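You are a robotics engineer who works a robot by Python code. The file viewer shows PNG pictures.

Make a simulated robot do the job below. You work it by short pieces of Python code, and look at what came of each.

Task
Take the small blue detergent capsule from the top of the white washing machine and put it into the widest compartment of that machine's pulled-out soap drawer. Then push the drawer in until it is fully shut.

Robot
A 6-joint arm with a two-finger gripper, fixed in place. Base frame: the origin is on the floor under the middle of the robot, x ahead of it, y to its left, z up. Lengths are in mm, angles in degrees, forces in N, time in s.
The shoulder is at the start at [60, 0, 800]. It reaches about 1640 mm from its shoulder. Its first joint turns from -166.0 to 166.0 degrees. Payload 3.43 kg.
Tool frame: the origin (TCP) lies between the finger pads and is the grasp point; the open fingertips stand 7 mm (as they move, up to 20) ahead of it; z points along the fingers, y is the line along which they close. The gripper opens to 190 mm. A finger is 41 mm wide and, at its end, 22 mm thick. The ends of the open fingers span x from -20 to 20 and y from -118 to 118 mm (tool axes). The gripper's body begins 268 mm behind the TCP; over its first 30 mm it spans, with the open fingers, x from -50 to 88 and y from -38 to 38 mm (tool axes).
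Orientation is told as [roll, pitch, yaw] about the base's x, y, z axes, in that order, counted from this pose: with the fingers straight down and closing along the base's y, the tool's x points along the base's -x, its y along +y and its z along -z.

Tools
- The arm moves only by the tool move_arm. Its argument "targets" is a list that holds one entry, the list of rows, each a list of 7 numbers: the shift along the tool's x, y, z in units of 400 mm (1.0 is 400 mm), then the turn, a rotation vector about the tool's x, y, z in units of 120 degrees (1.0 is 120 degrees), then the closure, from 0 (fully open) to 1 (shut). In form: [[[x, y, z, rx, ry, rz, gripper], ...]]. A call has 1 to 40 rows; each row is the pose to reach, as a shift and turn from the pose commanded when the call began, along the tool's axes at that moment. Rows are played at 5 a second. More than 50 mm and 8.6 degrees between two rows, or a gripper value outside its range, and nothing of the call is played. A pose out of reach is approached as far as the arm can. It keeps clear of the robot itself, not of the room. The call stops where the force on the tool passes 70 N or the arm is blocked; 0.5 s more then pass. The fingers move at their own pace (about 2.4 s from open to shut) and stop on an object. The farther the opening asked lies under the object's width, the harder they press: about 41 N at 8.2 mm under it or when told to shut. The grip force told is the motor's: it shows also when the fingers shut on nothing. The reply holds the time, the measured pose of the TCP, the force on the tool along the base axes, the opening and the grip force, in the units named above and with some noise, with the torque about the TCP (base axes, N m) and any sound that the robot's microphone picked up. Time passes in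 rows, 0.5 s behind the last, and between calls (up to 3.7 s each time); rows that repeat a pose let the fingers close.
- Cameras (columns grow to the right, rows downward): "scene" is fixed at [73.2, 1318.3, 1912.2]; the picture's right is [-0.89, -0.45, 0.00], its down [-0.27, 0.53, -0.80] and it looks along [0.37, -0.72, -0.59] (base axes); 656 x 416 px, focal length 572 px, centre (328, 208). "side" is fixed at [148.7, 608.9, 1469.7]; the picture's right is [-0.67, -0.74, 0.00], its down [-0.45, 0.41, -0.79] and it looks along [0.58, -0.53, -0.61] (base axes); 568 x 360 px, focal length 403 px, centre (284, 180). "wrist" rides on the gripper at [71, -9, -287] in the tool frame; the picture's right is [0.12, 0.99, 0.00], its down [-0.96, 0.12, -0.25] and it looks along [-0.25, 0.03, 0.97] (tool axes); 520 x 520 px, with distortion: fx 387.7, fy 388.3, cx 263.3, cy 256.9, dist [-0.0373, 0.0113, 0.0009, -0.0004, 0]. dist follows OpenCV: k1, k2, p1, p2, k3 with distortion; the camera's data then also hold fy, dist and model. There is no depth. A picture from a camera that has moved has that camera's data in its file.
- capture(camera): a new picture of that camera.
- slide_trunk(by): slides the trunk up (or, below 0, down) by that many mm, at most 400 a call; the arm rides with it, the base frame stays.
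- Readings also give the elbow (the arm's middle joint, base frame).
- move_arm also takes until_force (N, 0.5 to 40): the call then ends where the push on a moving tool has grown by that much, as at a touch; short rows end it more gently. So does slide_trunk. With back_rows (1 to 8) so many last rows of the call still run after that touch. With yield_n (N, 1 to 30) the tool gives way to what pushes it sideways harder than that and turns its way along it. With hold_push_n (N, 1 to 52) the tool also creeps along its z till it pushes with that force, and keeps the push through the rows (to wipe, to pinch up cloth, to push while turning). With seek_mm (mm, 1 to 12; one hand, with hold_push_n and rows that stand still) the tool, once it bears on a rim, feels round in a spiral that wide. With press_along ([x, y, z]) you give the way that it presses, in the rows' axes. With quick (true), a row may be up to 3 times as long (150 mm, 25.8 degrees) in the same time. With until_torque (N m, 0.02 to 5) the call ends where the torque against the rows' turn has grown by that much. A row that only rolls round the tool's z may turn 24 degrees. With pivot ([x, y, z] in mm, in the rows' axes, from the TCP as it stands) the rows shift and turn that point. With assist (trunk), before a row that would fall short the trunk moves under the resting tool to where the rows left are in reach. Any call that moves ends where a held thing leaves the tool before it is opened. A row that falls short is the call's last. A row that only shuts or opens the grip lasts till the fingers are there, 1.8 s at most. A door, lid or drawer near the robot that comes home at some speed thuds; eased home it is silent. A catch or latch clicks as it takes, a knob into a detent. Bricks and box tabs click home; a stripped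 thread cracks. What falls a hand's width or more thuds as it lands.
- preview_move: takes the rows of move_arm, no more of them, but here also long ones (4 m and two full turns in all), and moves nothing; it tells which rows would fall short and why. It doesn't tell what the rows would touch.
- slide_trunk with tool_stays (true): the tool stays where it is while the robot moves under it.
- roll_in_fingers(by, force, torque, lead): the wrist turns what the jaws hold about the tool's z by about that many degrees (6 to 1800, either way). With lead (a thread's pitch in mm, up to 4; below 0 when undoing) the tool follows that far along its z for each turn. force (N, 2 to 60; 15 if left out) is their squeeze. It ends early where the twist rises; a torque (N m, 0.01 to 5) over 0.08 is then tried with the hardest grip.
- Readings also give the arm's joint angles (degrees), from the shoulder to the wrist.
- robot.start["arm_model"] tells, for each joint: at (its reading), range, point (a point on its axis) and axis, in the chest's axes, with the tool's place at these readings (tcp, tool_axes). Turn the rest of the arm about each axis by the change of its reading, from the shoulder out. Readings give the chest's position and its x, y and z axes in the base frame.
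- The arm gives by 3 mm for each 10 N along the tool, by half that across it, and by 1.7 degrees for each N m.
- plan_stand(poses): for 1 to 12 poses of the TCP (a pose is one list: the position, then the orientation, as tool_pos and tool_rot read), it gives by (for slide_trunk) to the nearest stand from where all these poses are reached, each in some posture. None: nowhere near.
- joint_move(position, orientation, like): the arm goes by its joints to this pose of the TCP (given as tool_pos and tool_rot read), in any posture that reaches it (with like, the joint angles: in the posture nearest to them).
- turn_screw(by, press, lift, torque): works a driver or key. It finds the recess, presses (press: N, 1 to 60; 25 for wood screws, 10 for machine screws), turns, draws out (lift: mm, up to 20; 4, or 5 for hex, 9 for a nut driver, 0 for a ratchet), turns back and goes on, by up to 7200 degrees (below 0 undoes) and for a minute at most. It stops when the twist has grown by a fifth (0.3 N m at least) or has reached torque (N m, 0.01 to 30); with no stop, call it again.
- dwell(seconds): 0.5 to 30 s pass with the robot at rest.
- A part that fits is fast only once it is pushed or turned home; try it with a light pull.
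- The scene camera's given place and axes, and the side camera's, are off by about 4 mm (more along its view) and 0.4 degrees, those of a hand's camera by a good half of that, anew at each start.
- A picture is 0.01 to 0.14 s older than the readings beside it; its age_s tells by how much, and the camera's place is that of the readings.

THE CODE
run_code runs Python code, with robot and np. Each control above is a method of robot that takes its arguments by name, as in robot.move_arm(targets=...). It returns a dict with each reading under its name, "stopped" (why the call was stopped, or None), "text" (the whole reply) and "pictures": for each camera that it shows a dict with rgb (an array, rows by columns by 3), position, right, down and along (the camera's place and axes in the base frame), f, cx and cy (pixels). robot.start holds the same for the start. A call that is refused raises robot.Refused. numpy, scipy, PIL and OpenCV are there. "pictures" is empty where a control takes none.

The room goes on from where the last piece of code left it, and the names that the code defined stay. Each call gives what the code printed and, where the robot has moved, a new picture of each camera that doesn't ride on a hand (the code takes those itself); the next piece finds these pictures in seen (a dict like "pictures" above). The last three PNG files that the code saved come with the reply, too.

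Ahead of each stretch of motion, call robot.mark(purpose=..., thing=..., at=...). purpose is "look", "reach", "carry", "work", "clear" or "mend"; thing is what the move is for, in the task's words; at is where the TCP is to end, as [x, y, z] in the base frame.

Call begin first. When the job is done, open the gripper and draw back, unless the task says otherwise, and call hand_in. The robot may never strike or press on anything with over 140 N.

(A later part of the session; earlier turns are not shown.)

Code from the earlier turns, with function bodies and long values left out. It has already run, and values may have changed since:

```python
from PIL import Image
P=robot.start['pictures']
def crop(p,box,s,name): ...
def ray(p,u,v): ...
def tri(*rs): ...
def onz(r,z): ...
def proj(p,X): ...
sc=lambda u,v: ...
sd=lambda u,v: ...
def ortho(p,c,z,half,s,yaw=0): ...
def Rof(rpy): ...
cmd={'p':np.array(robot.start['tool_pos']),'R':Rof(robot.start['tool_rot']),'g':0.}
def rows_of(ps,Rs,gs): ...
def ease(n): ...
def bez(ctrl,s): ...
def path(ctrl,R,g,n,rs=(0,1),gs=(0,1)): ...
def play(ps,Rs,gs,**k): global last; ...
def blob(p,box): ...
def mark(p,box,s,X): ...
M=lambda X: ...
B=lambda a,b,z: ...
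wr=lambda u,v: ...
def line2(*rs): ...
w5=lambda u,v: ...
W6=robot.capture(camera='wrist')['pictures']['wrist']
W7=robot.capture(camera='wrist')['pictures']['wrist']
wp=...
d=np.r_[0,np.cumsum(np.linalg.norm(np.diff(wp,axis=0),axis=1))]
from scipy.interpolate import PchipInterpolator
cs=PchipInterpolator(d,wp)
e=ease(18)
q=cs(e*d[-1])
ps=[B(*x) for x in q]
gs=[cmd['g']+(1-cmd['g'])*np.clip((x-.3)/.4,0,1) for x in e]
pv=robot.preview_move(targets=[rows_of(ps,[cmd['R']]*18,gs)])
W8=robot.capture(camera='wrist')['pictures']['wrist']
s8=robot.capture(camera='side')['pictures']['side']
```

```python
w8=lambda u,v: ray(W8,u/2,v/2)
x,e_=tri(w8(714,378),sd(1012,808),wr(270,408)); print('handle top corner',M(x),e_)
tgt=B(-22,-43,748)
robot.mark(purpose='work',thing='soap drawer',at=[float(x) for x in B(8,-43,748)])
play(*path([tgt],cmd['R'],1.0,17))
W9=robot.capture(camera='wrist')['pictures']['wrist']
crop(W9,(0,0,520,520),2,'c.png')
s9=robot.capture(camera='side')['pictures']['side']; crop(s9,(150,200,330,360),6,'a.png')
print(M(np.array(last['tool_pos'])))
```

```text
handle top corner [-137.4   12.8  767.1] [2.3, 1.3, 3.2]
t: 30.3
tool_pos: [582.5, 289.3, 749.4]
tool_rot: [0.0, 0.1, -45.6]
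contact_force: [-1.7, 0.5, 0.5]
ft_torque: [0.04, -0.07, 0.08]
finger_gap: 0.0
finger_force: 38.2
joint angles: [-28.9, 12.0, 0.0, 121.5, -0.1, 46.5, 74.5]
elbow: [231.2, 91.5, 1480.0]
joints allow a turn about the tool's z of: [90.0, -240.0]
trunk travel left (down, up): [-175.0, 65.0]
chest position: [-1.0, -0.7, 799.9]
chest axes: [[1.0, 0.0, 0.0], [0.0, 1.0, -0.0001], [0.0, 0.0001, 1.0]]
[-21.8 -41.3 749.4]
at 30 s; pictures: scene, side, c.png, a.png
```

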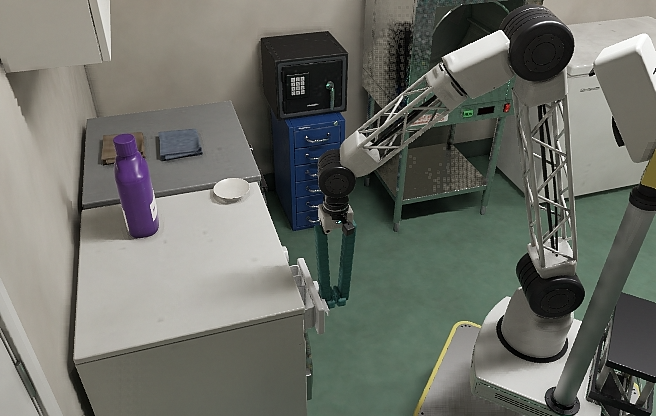

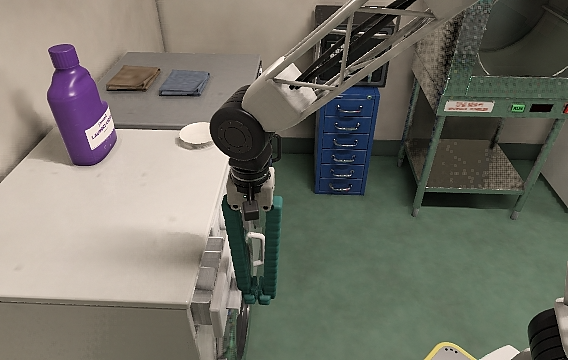

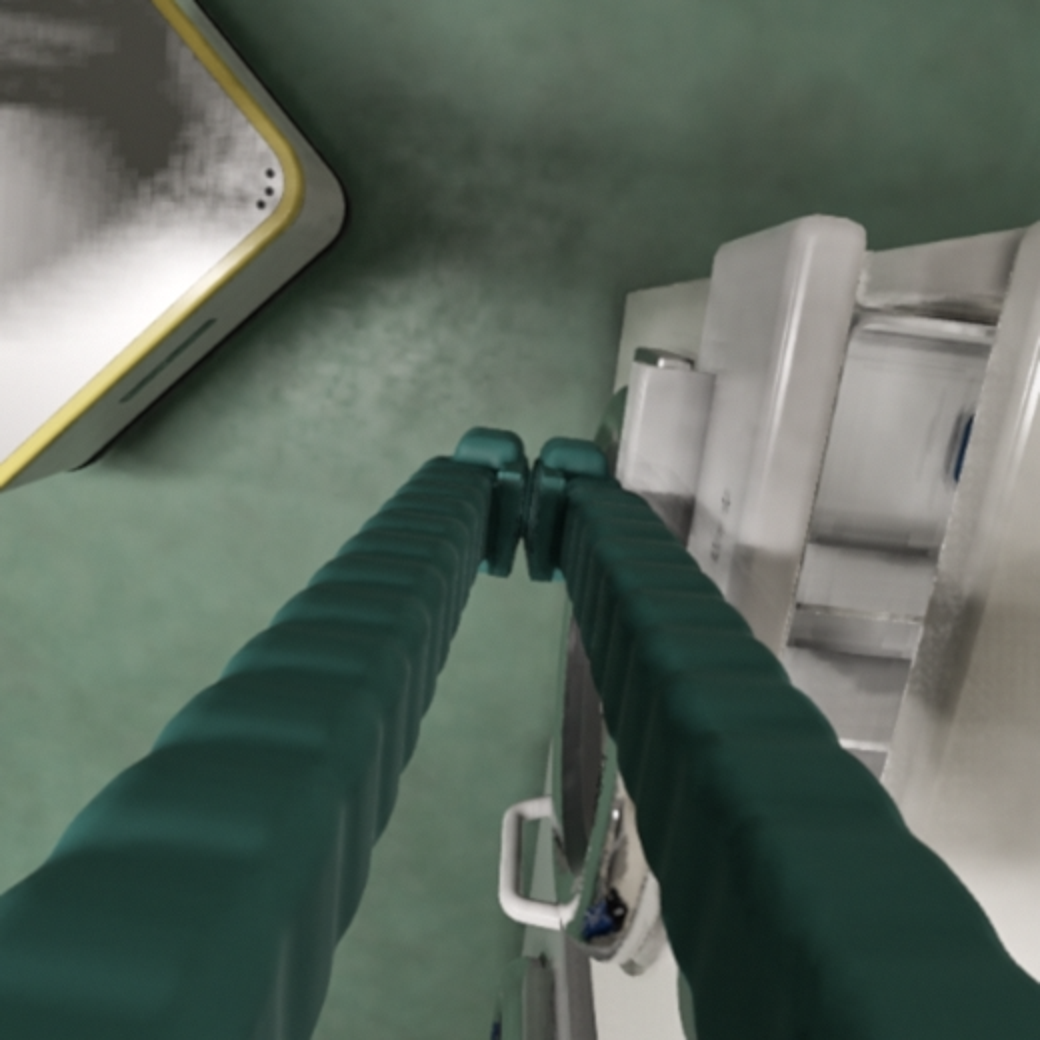

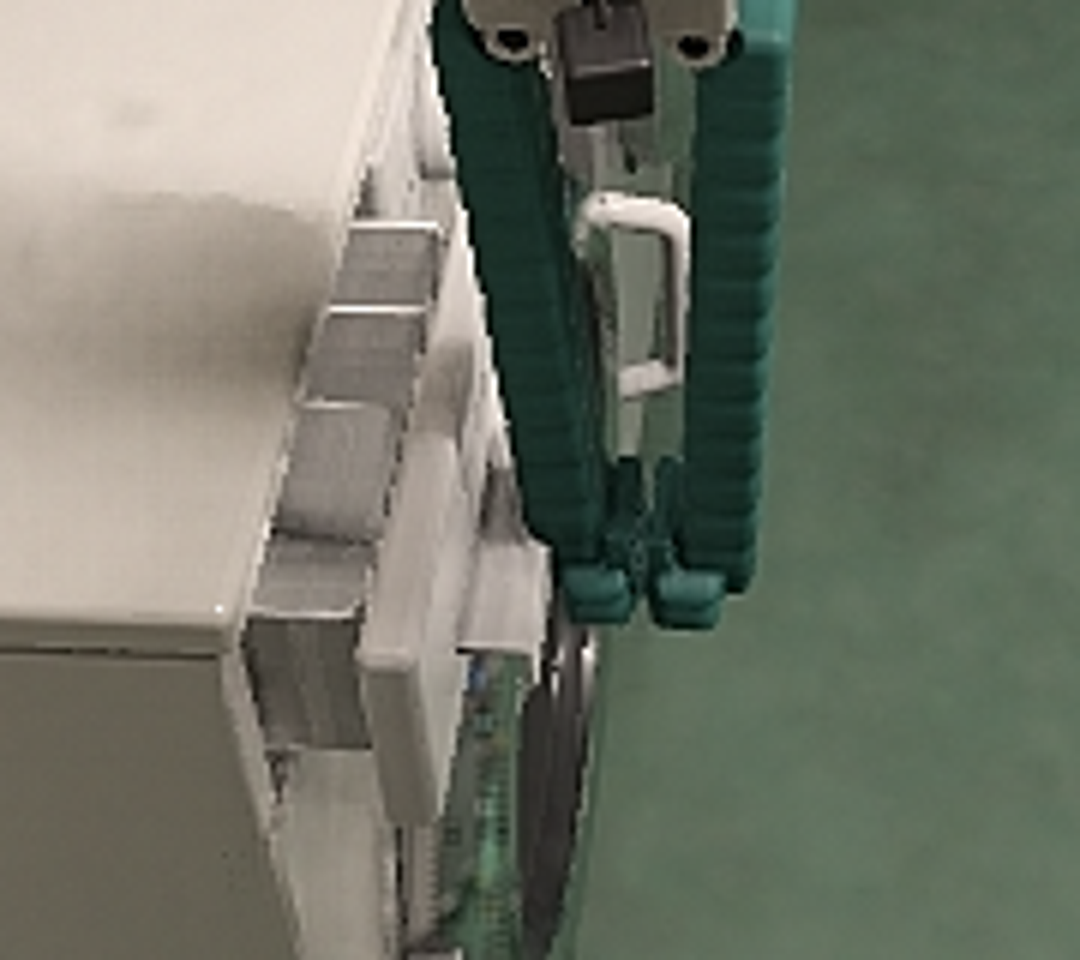

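```python
robot.mark(purpose='work',thing='soap drawer',at=[float(x) for x in B(22,-43,748)])
aa=list(np.arange(-18,11,4.0))+list(np.arange(13,41,3.0))
ps=[B(a,-43,748) for a in aa]
play(ps,[cmd['R']]*len(ps),[1.0]*len(ps),until_force=15)
print(M(np.array(last['tool_pos'])))
W10=robot.capture(camera='wrist')['pictures']['wrist']
crop(W10,(0,0,520,520),2,'c.png')
s9=robot.capture(camera='side')['pictures']['side']; crop(s9,(160,250,270,360),9,'a.png')
s9=robot.capture(camera='scene')['pictures']['scene']; crop(s9,(265,250,355,360),9,'b.png')
```

```text
t: 34.5
tool_pos: [621.4, 324.3, 747.1]
tool_rot: [0.3, 0.1, -45.1]
contact_force: [-3.6, -3.3, 2.1]
ft_torque: [0.16, -0.09, 0.07]
finger_gap: 0.0
finger_force: 38.3
joint angles: [-30.0, 15.3, 0.0, 116.6, 0.2, 47.9, 74.9]
elbow: [262.0, 117.2, 1466.6]
joints allow a turn about the tool's z of: [90.0, -240.0]
trunk travel left (down, up): [-175.0, 65.0]
chest position: [-0.9, -0.8, 799.9]
chest axes: [[1.0, 0.0001, 0.0], [-0.0001, 1.0, -0.0001], [0.0, 0.0001, 1.0]]
heard: click
stopped in row 18: the force on the tool changed by as much as was asked; the commanded pose now lies on the row's line, as far along as the tool got
[ 30.4 -43.8 747.1]
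at 34 s; pictures: scene, side, c.png, a.png, b.png
```

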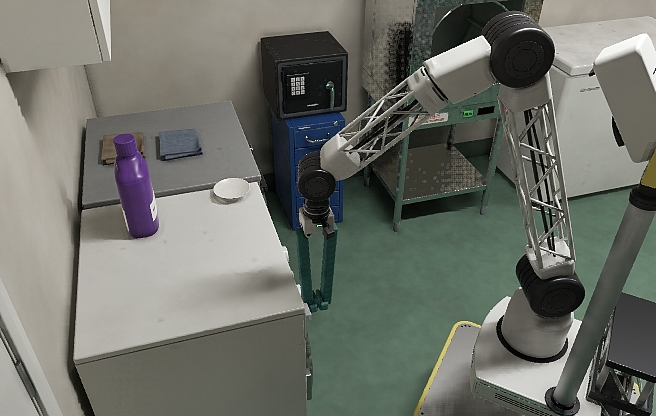

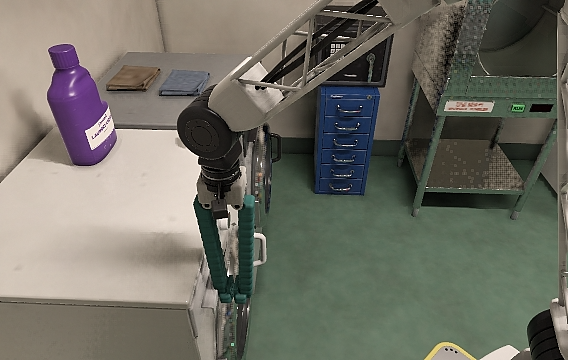

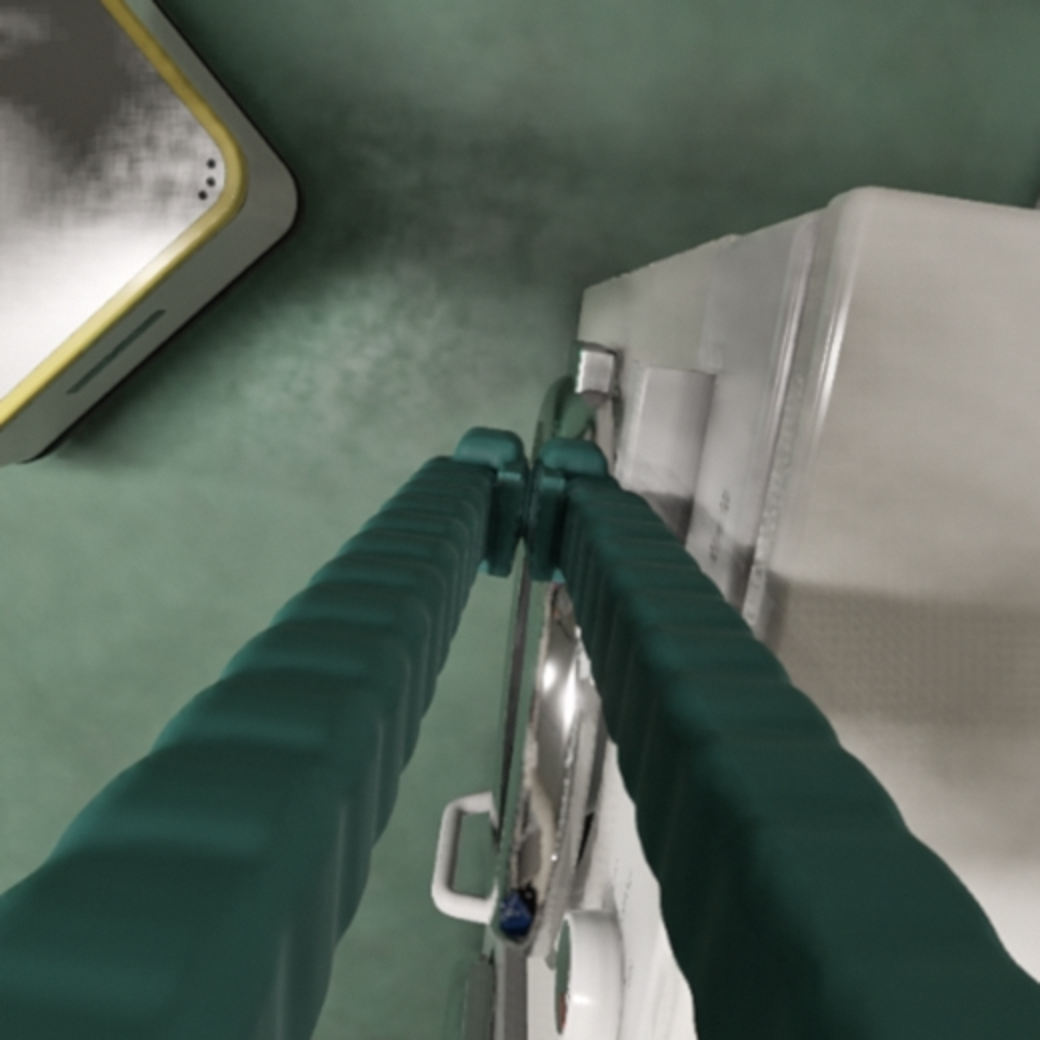

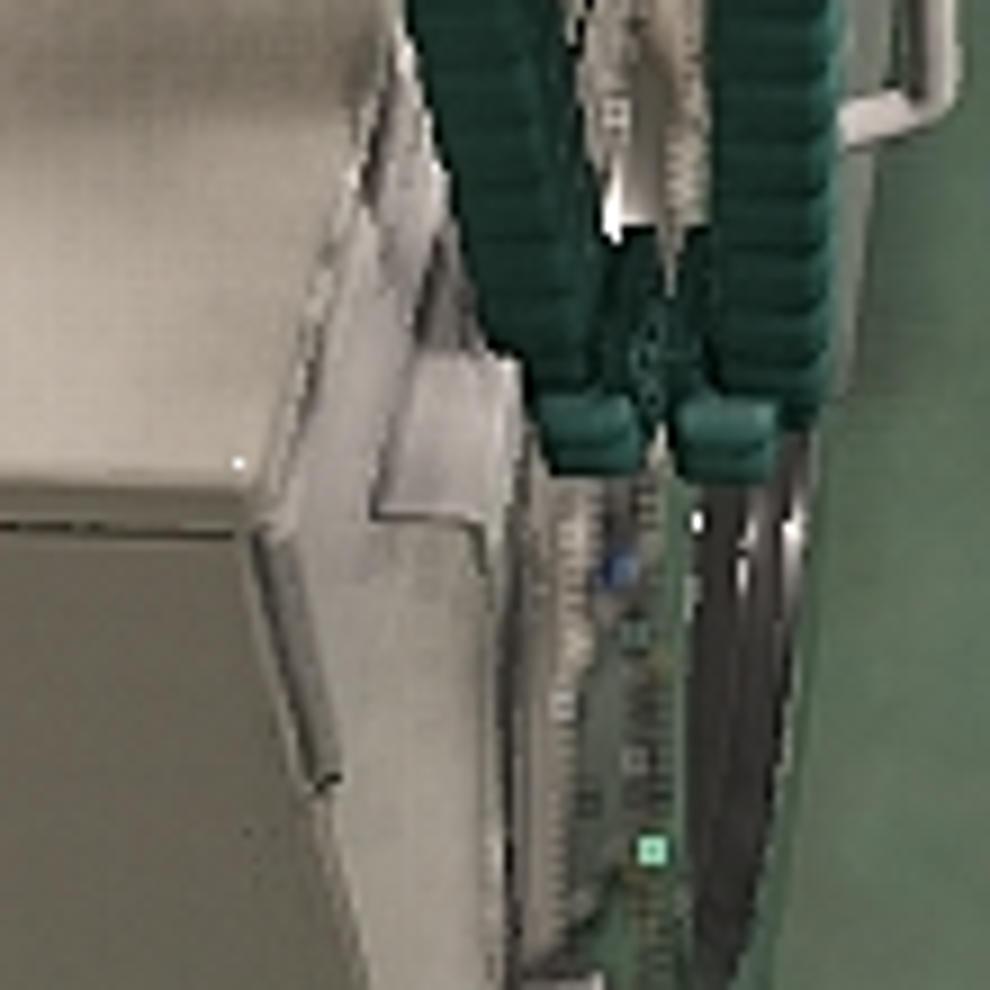

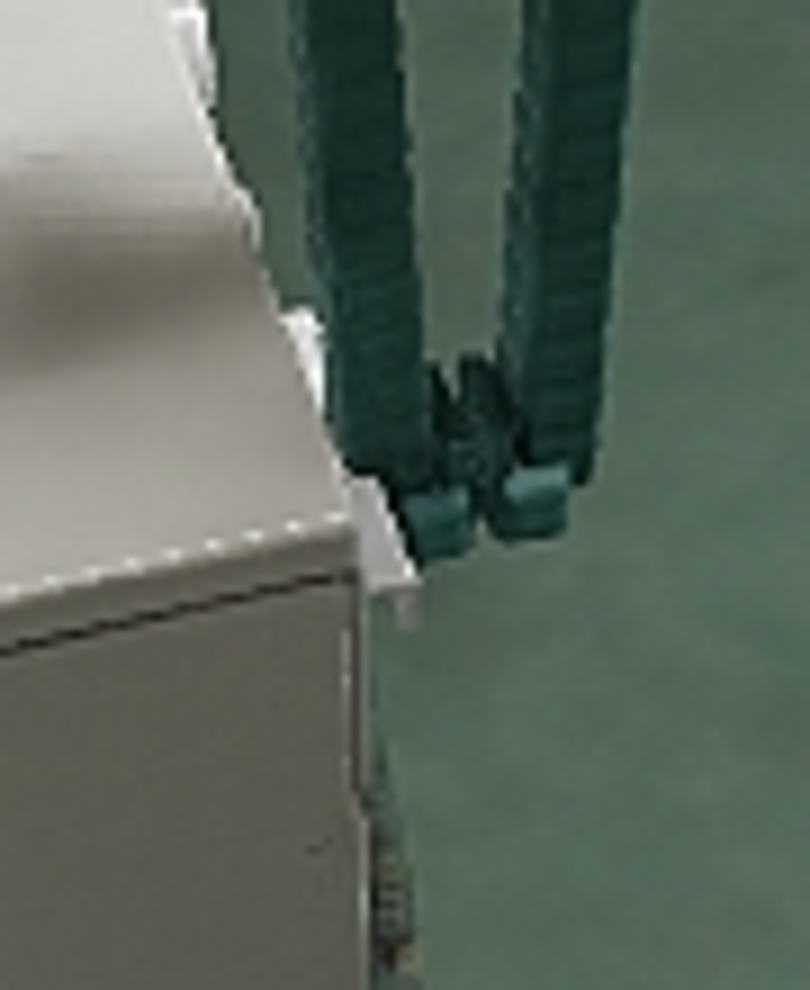

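```python
def avg(cam,n=6):
    L=[robot.capture(camera=cam)['pictures'][cam] for _ in range(n)]; p=dict(L[-1]); p['rgb']=np.mean([l['rgb'] for l in L],0).astype('u1'); return p
sA=avg('side'); wA=avg('wrist')
def cr(p,box,s):
    im=Image.fromarray(p['rgb']).crop(box); return np.array(im.resize((im.width*s,im.height*s),Image.LANCZOS))
Image.fromarray(np.hstack([cr(P['side'],(180,200,240,345),7),cr(sA,(180,200,240,345),7)])).save('a.png')
a=cr(wA,(280,80,460,330),5).astype(float); Image.fromarray(np.clip((a-110)*2.4,0,255).astype('u1')).save('b.png')
a=cr(W9,(280,80,520,330),4).astype(float); Image.fromarray(np.clip((a-110)*2.4,0,255).astype('u1')).save('c.png')
```

```text
at 34 s; pictures: a.png, b.png, c.png
```

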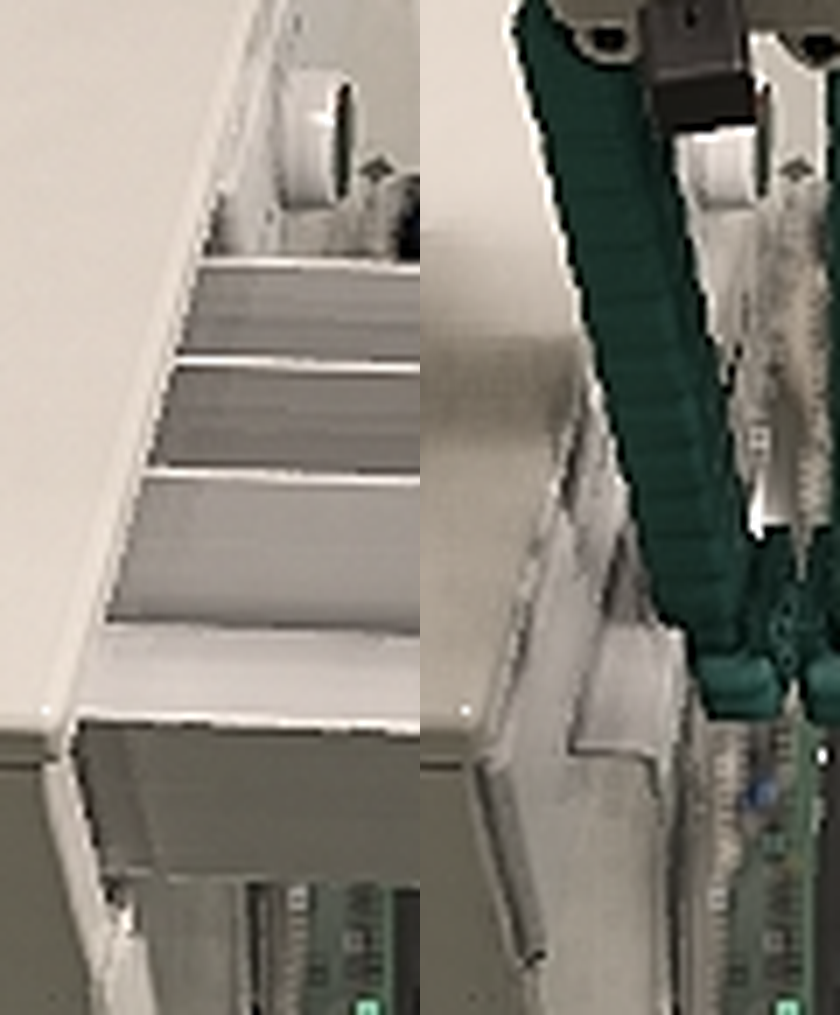

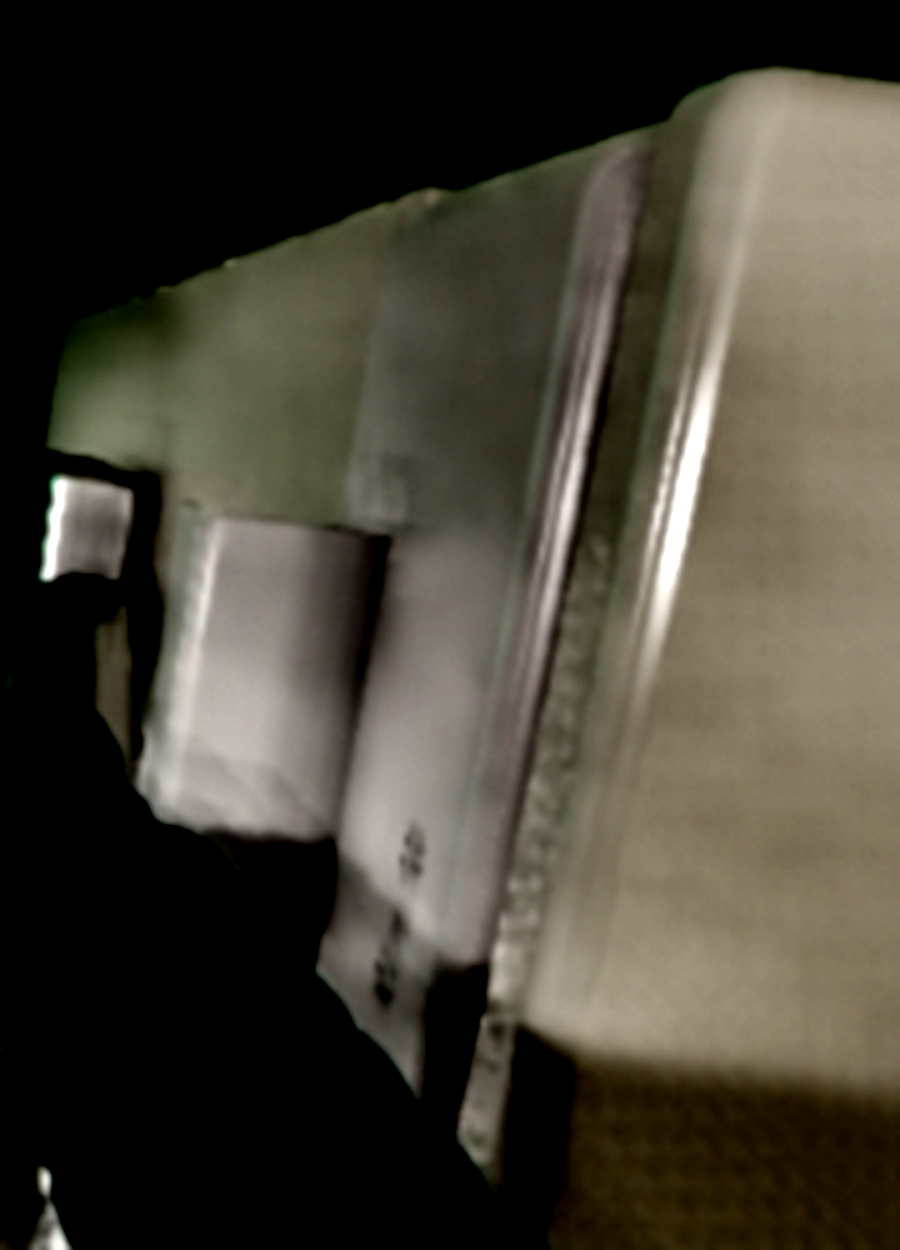

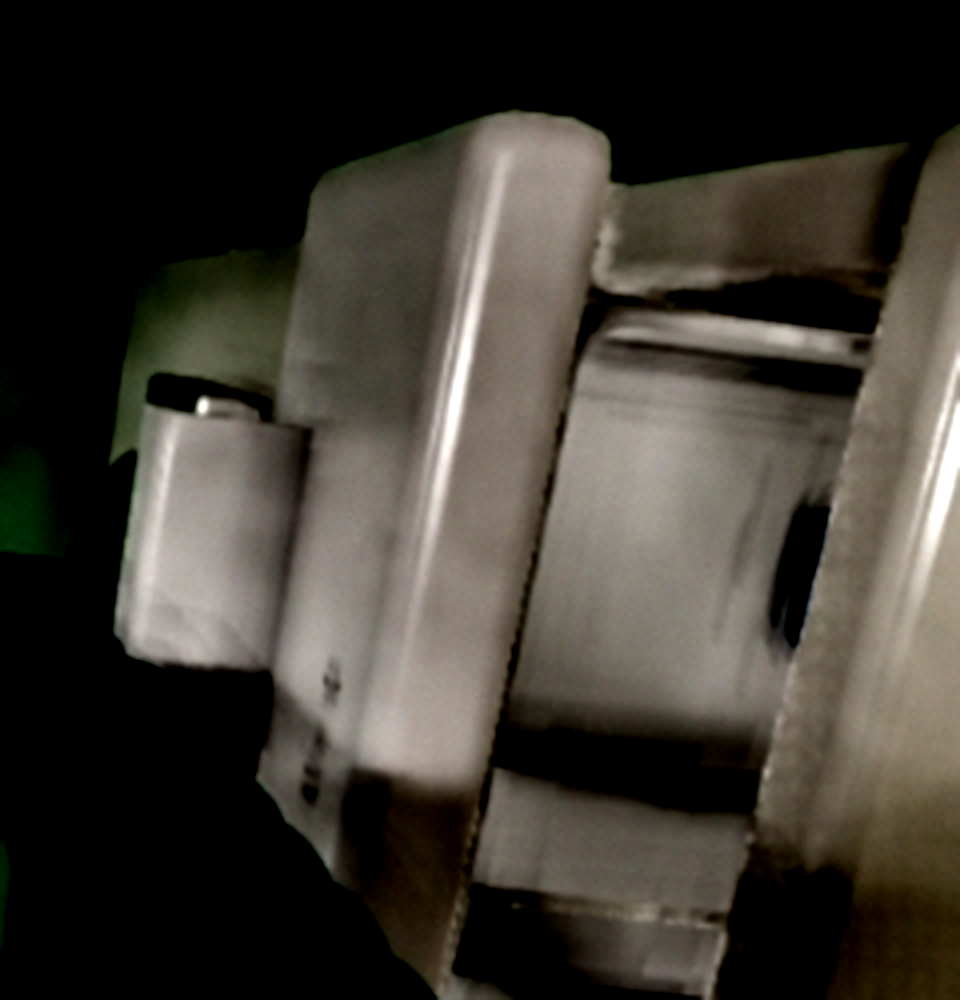

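```python
cmd['R']=Rof([0,0,-45.5])
tgt=B(-120,-43,900)
robot.mark(purpose='clear',thing='soap drawer',at=[float(x) for x in tgt])
play(*path([B(-70,-43,750),tgt],cmd['R'],0.0,15,gs=(.1,.95)))
wB=avg('wrist',3); sB=avg('side',3); cB=avg('scene',3)
crop(wB,(0,0,520,520),2,'c.png'); crop(sB,(160,150,280,360),5,'a.png'); crop(cB,(240,200,360,380),6,'b.png')
```

```text
t: 37.8
tool_pos: [514.2, 219.7, 901.3]
tool_rot: [0.0, 0.0, -45.7]
contact_force: [0.6, 0.9, 1.2]
ft_torque: [0.02, -0.03, 0.04]
finger_gap: 189.8
finger_force: 0.1
joint angles: [-25.8, -1.6, 0.0, 118.8, 0.1, 62.9, 71.5]
elbow: [86.2, 11.2, 1507.3]
joints allow a turn about the tool's z of: [100.0, -240.0]
trunk travel left (down, up): [-175.0, 65.0]
chest position: [-1.0, -0.8, 799.9]
chest axes: [[1.0, 0.0, 0.0001], [0.0, 1.0, 0.0], [-0.0001, 0.0, 1.0]]
at 38 s; pictures: scene, side, c.png, a.png, b.png
```

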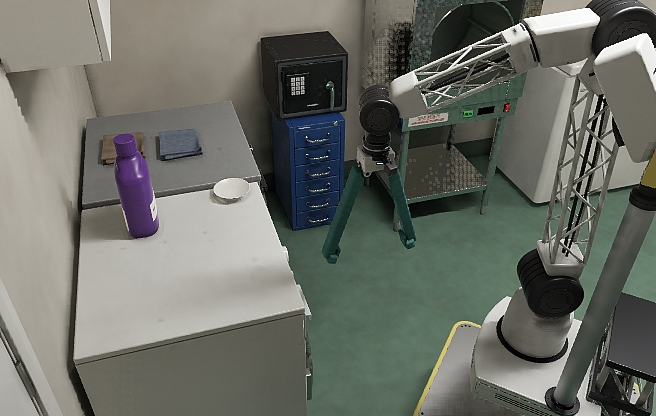

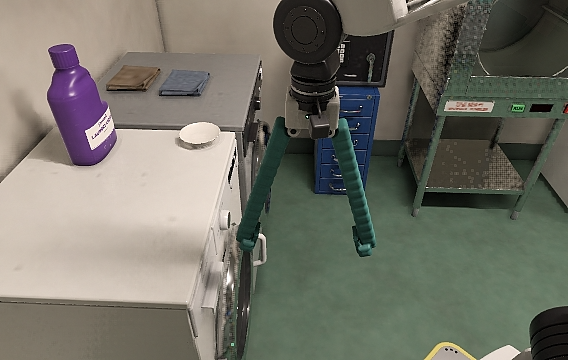

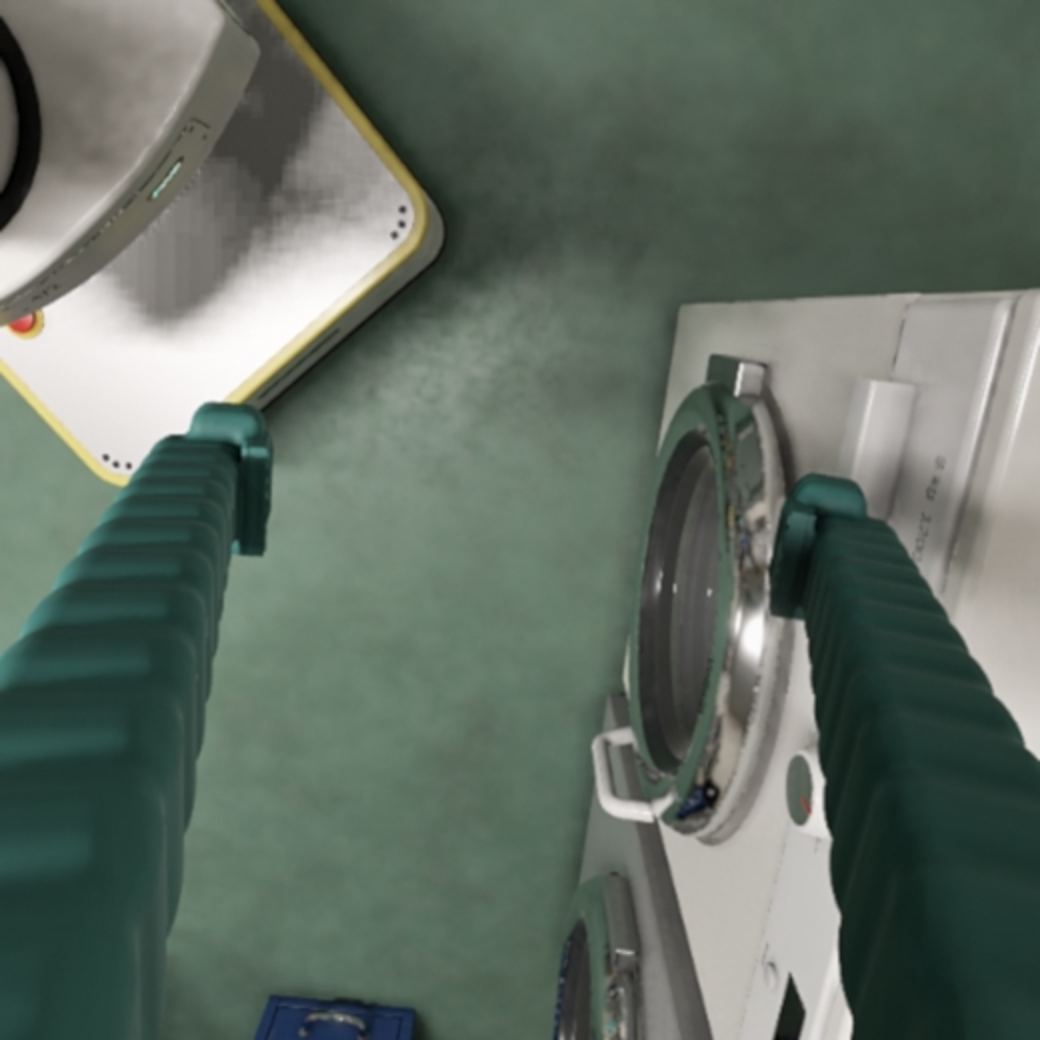

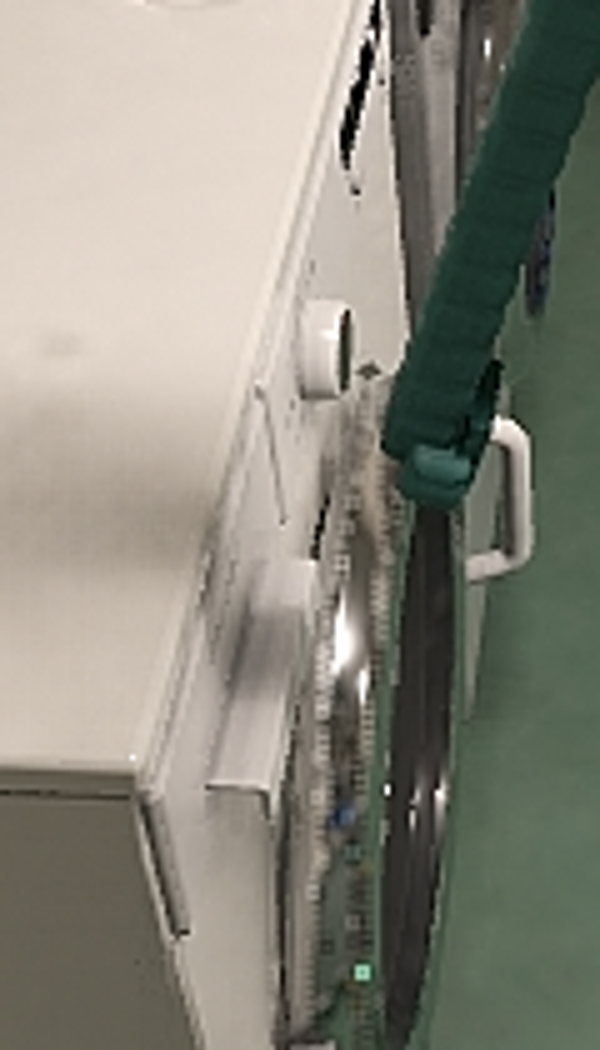

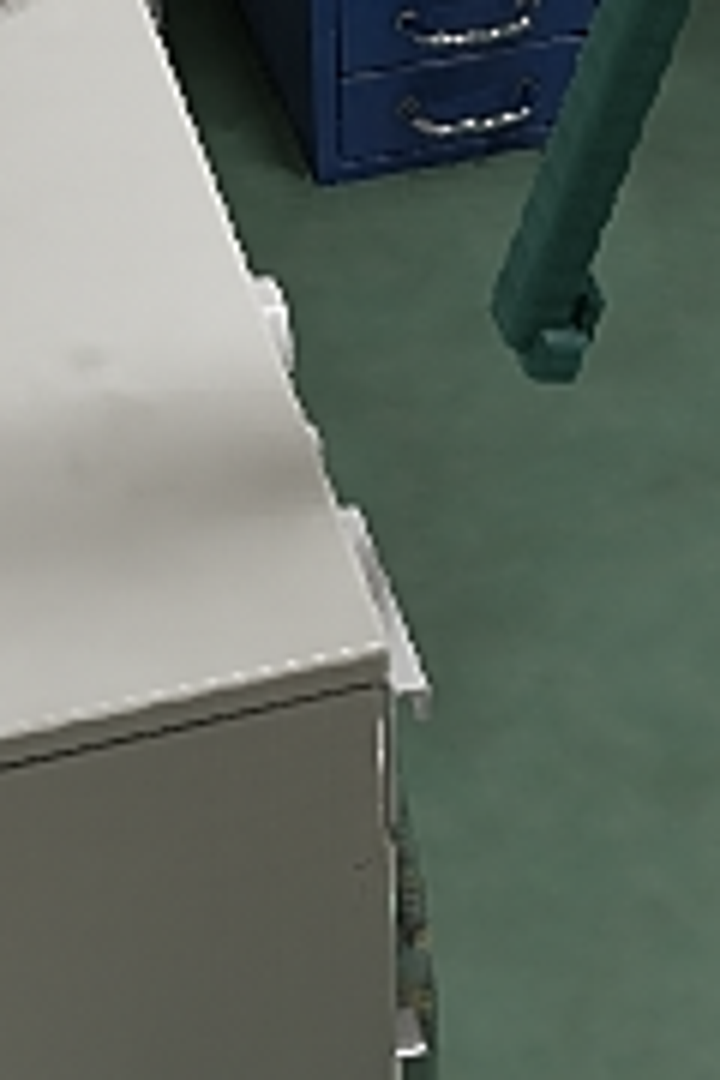

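Request:
hand_in()

```text
Handed in.
```

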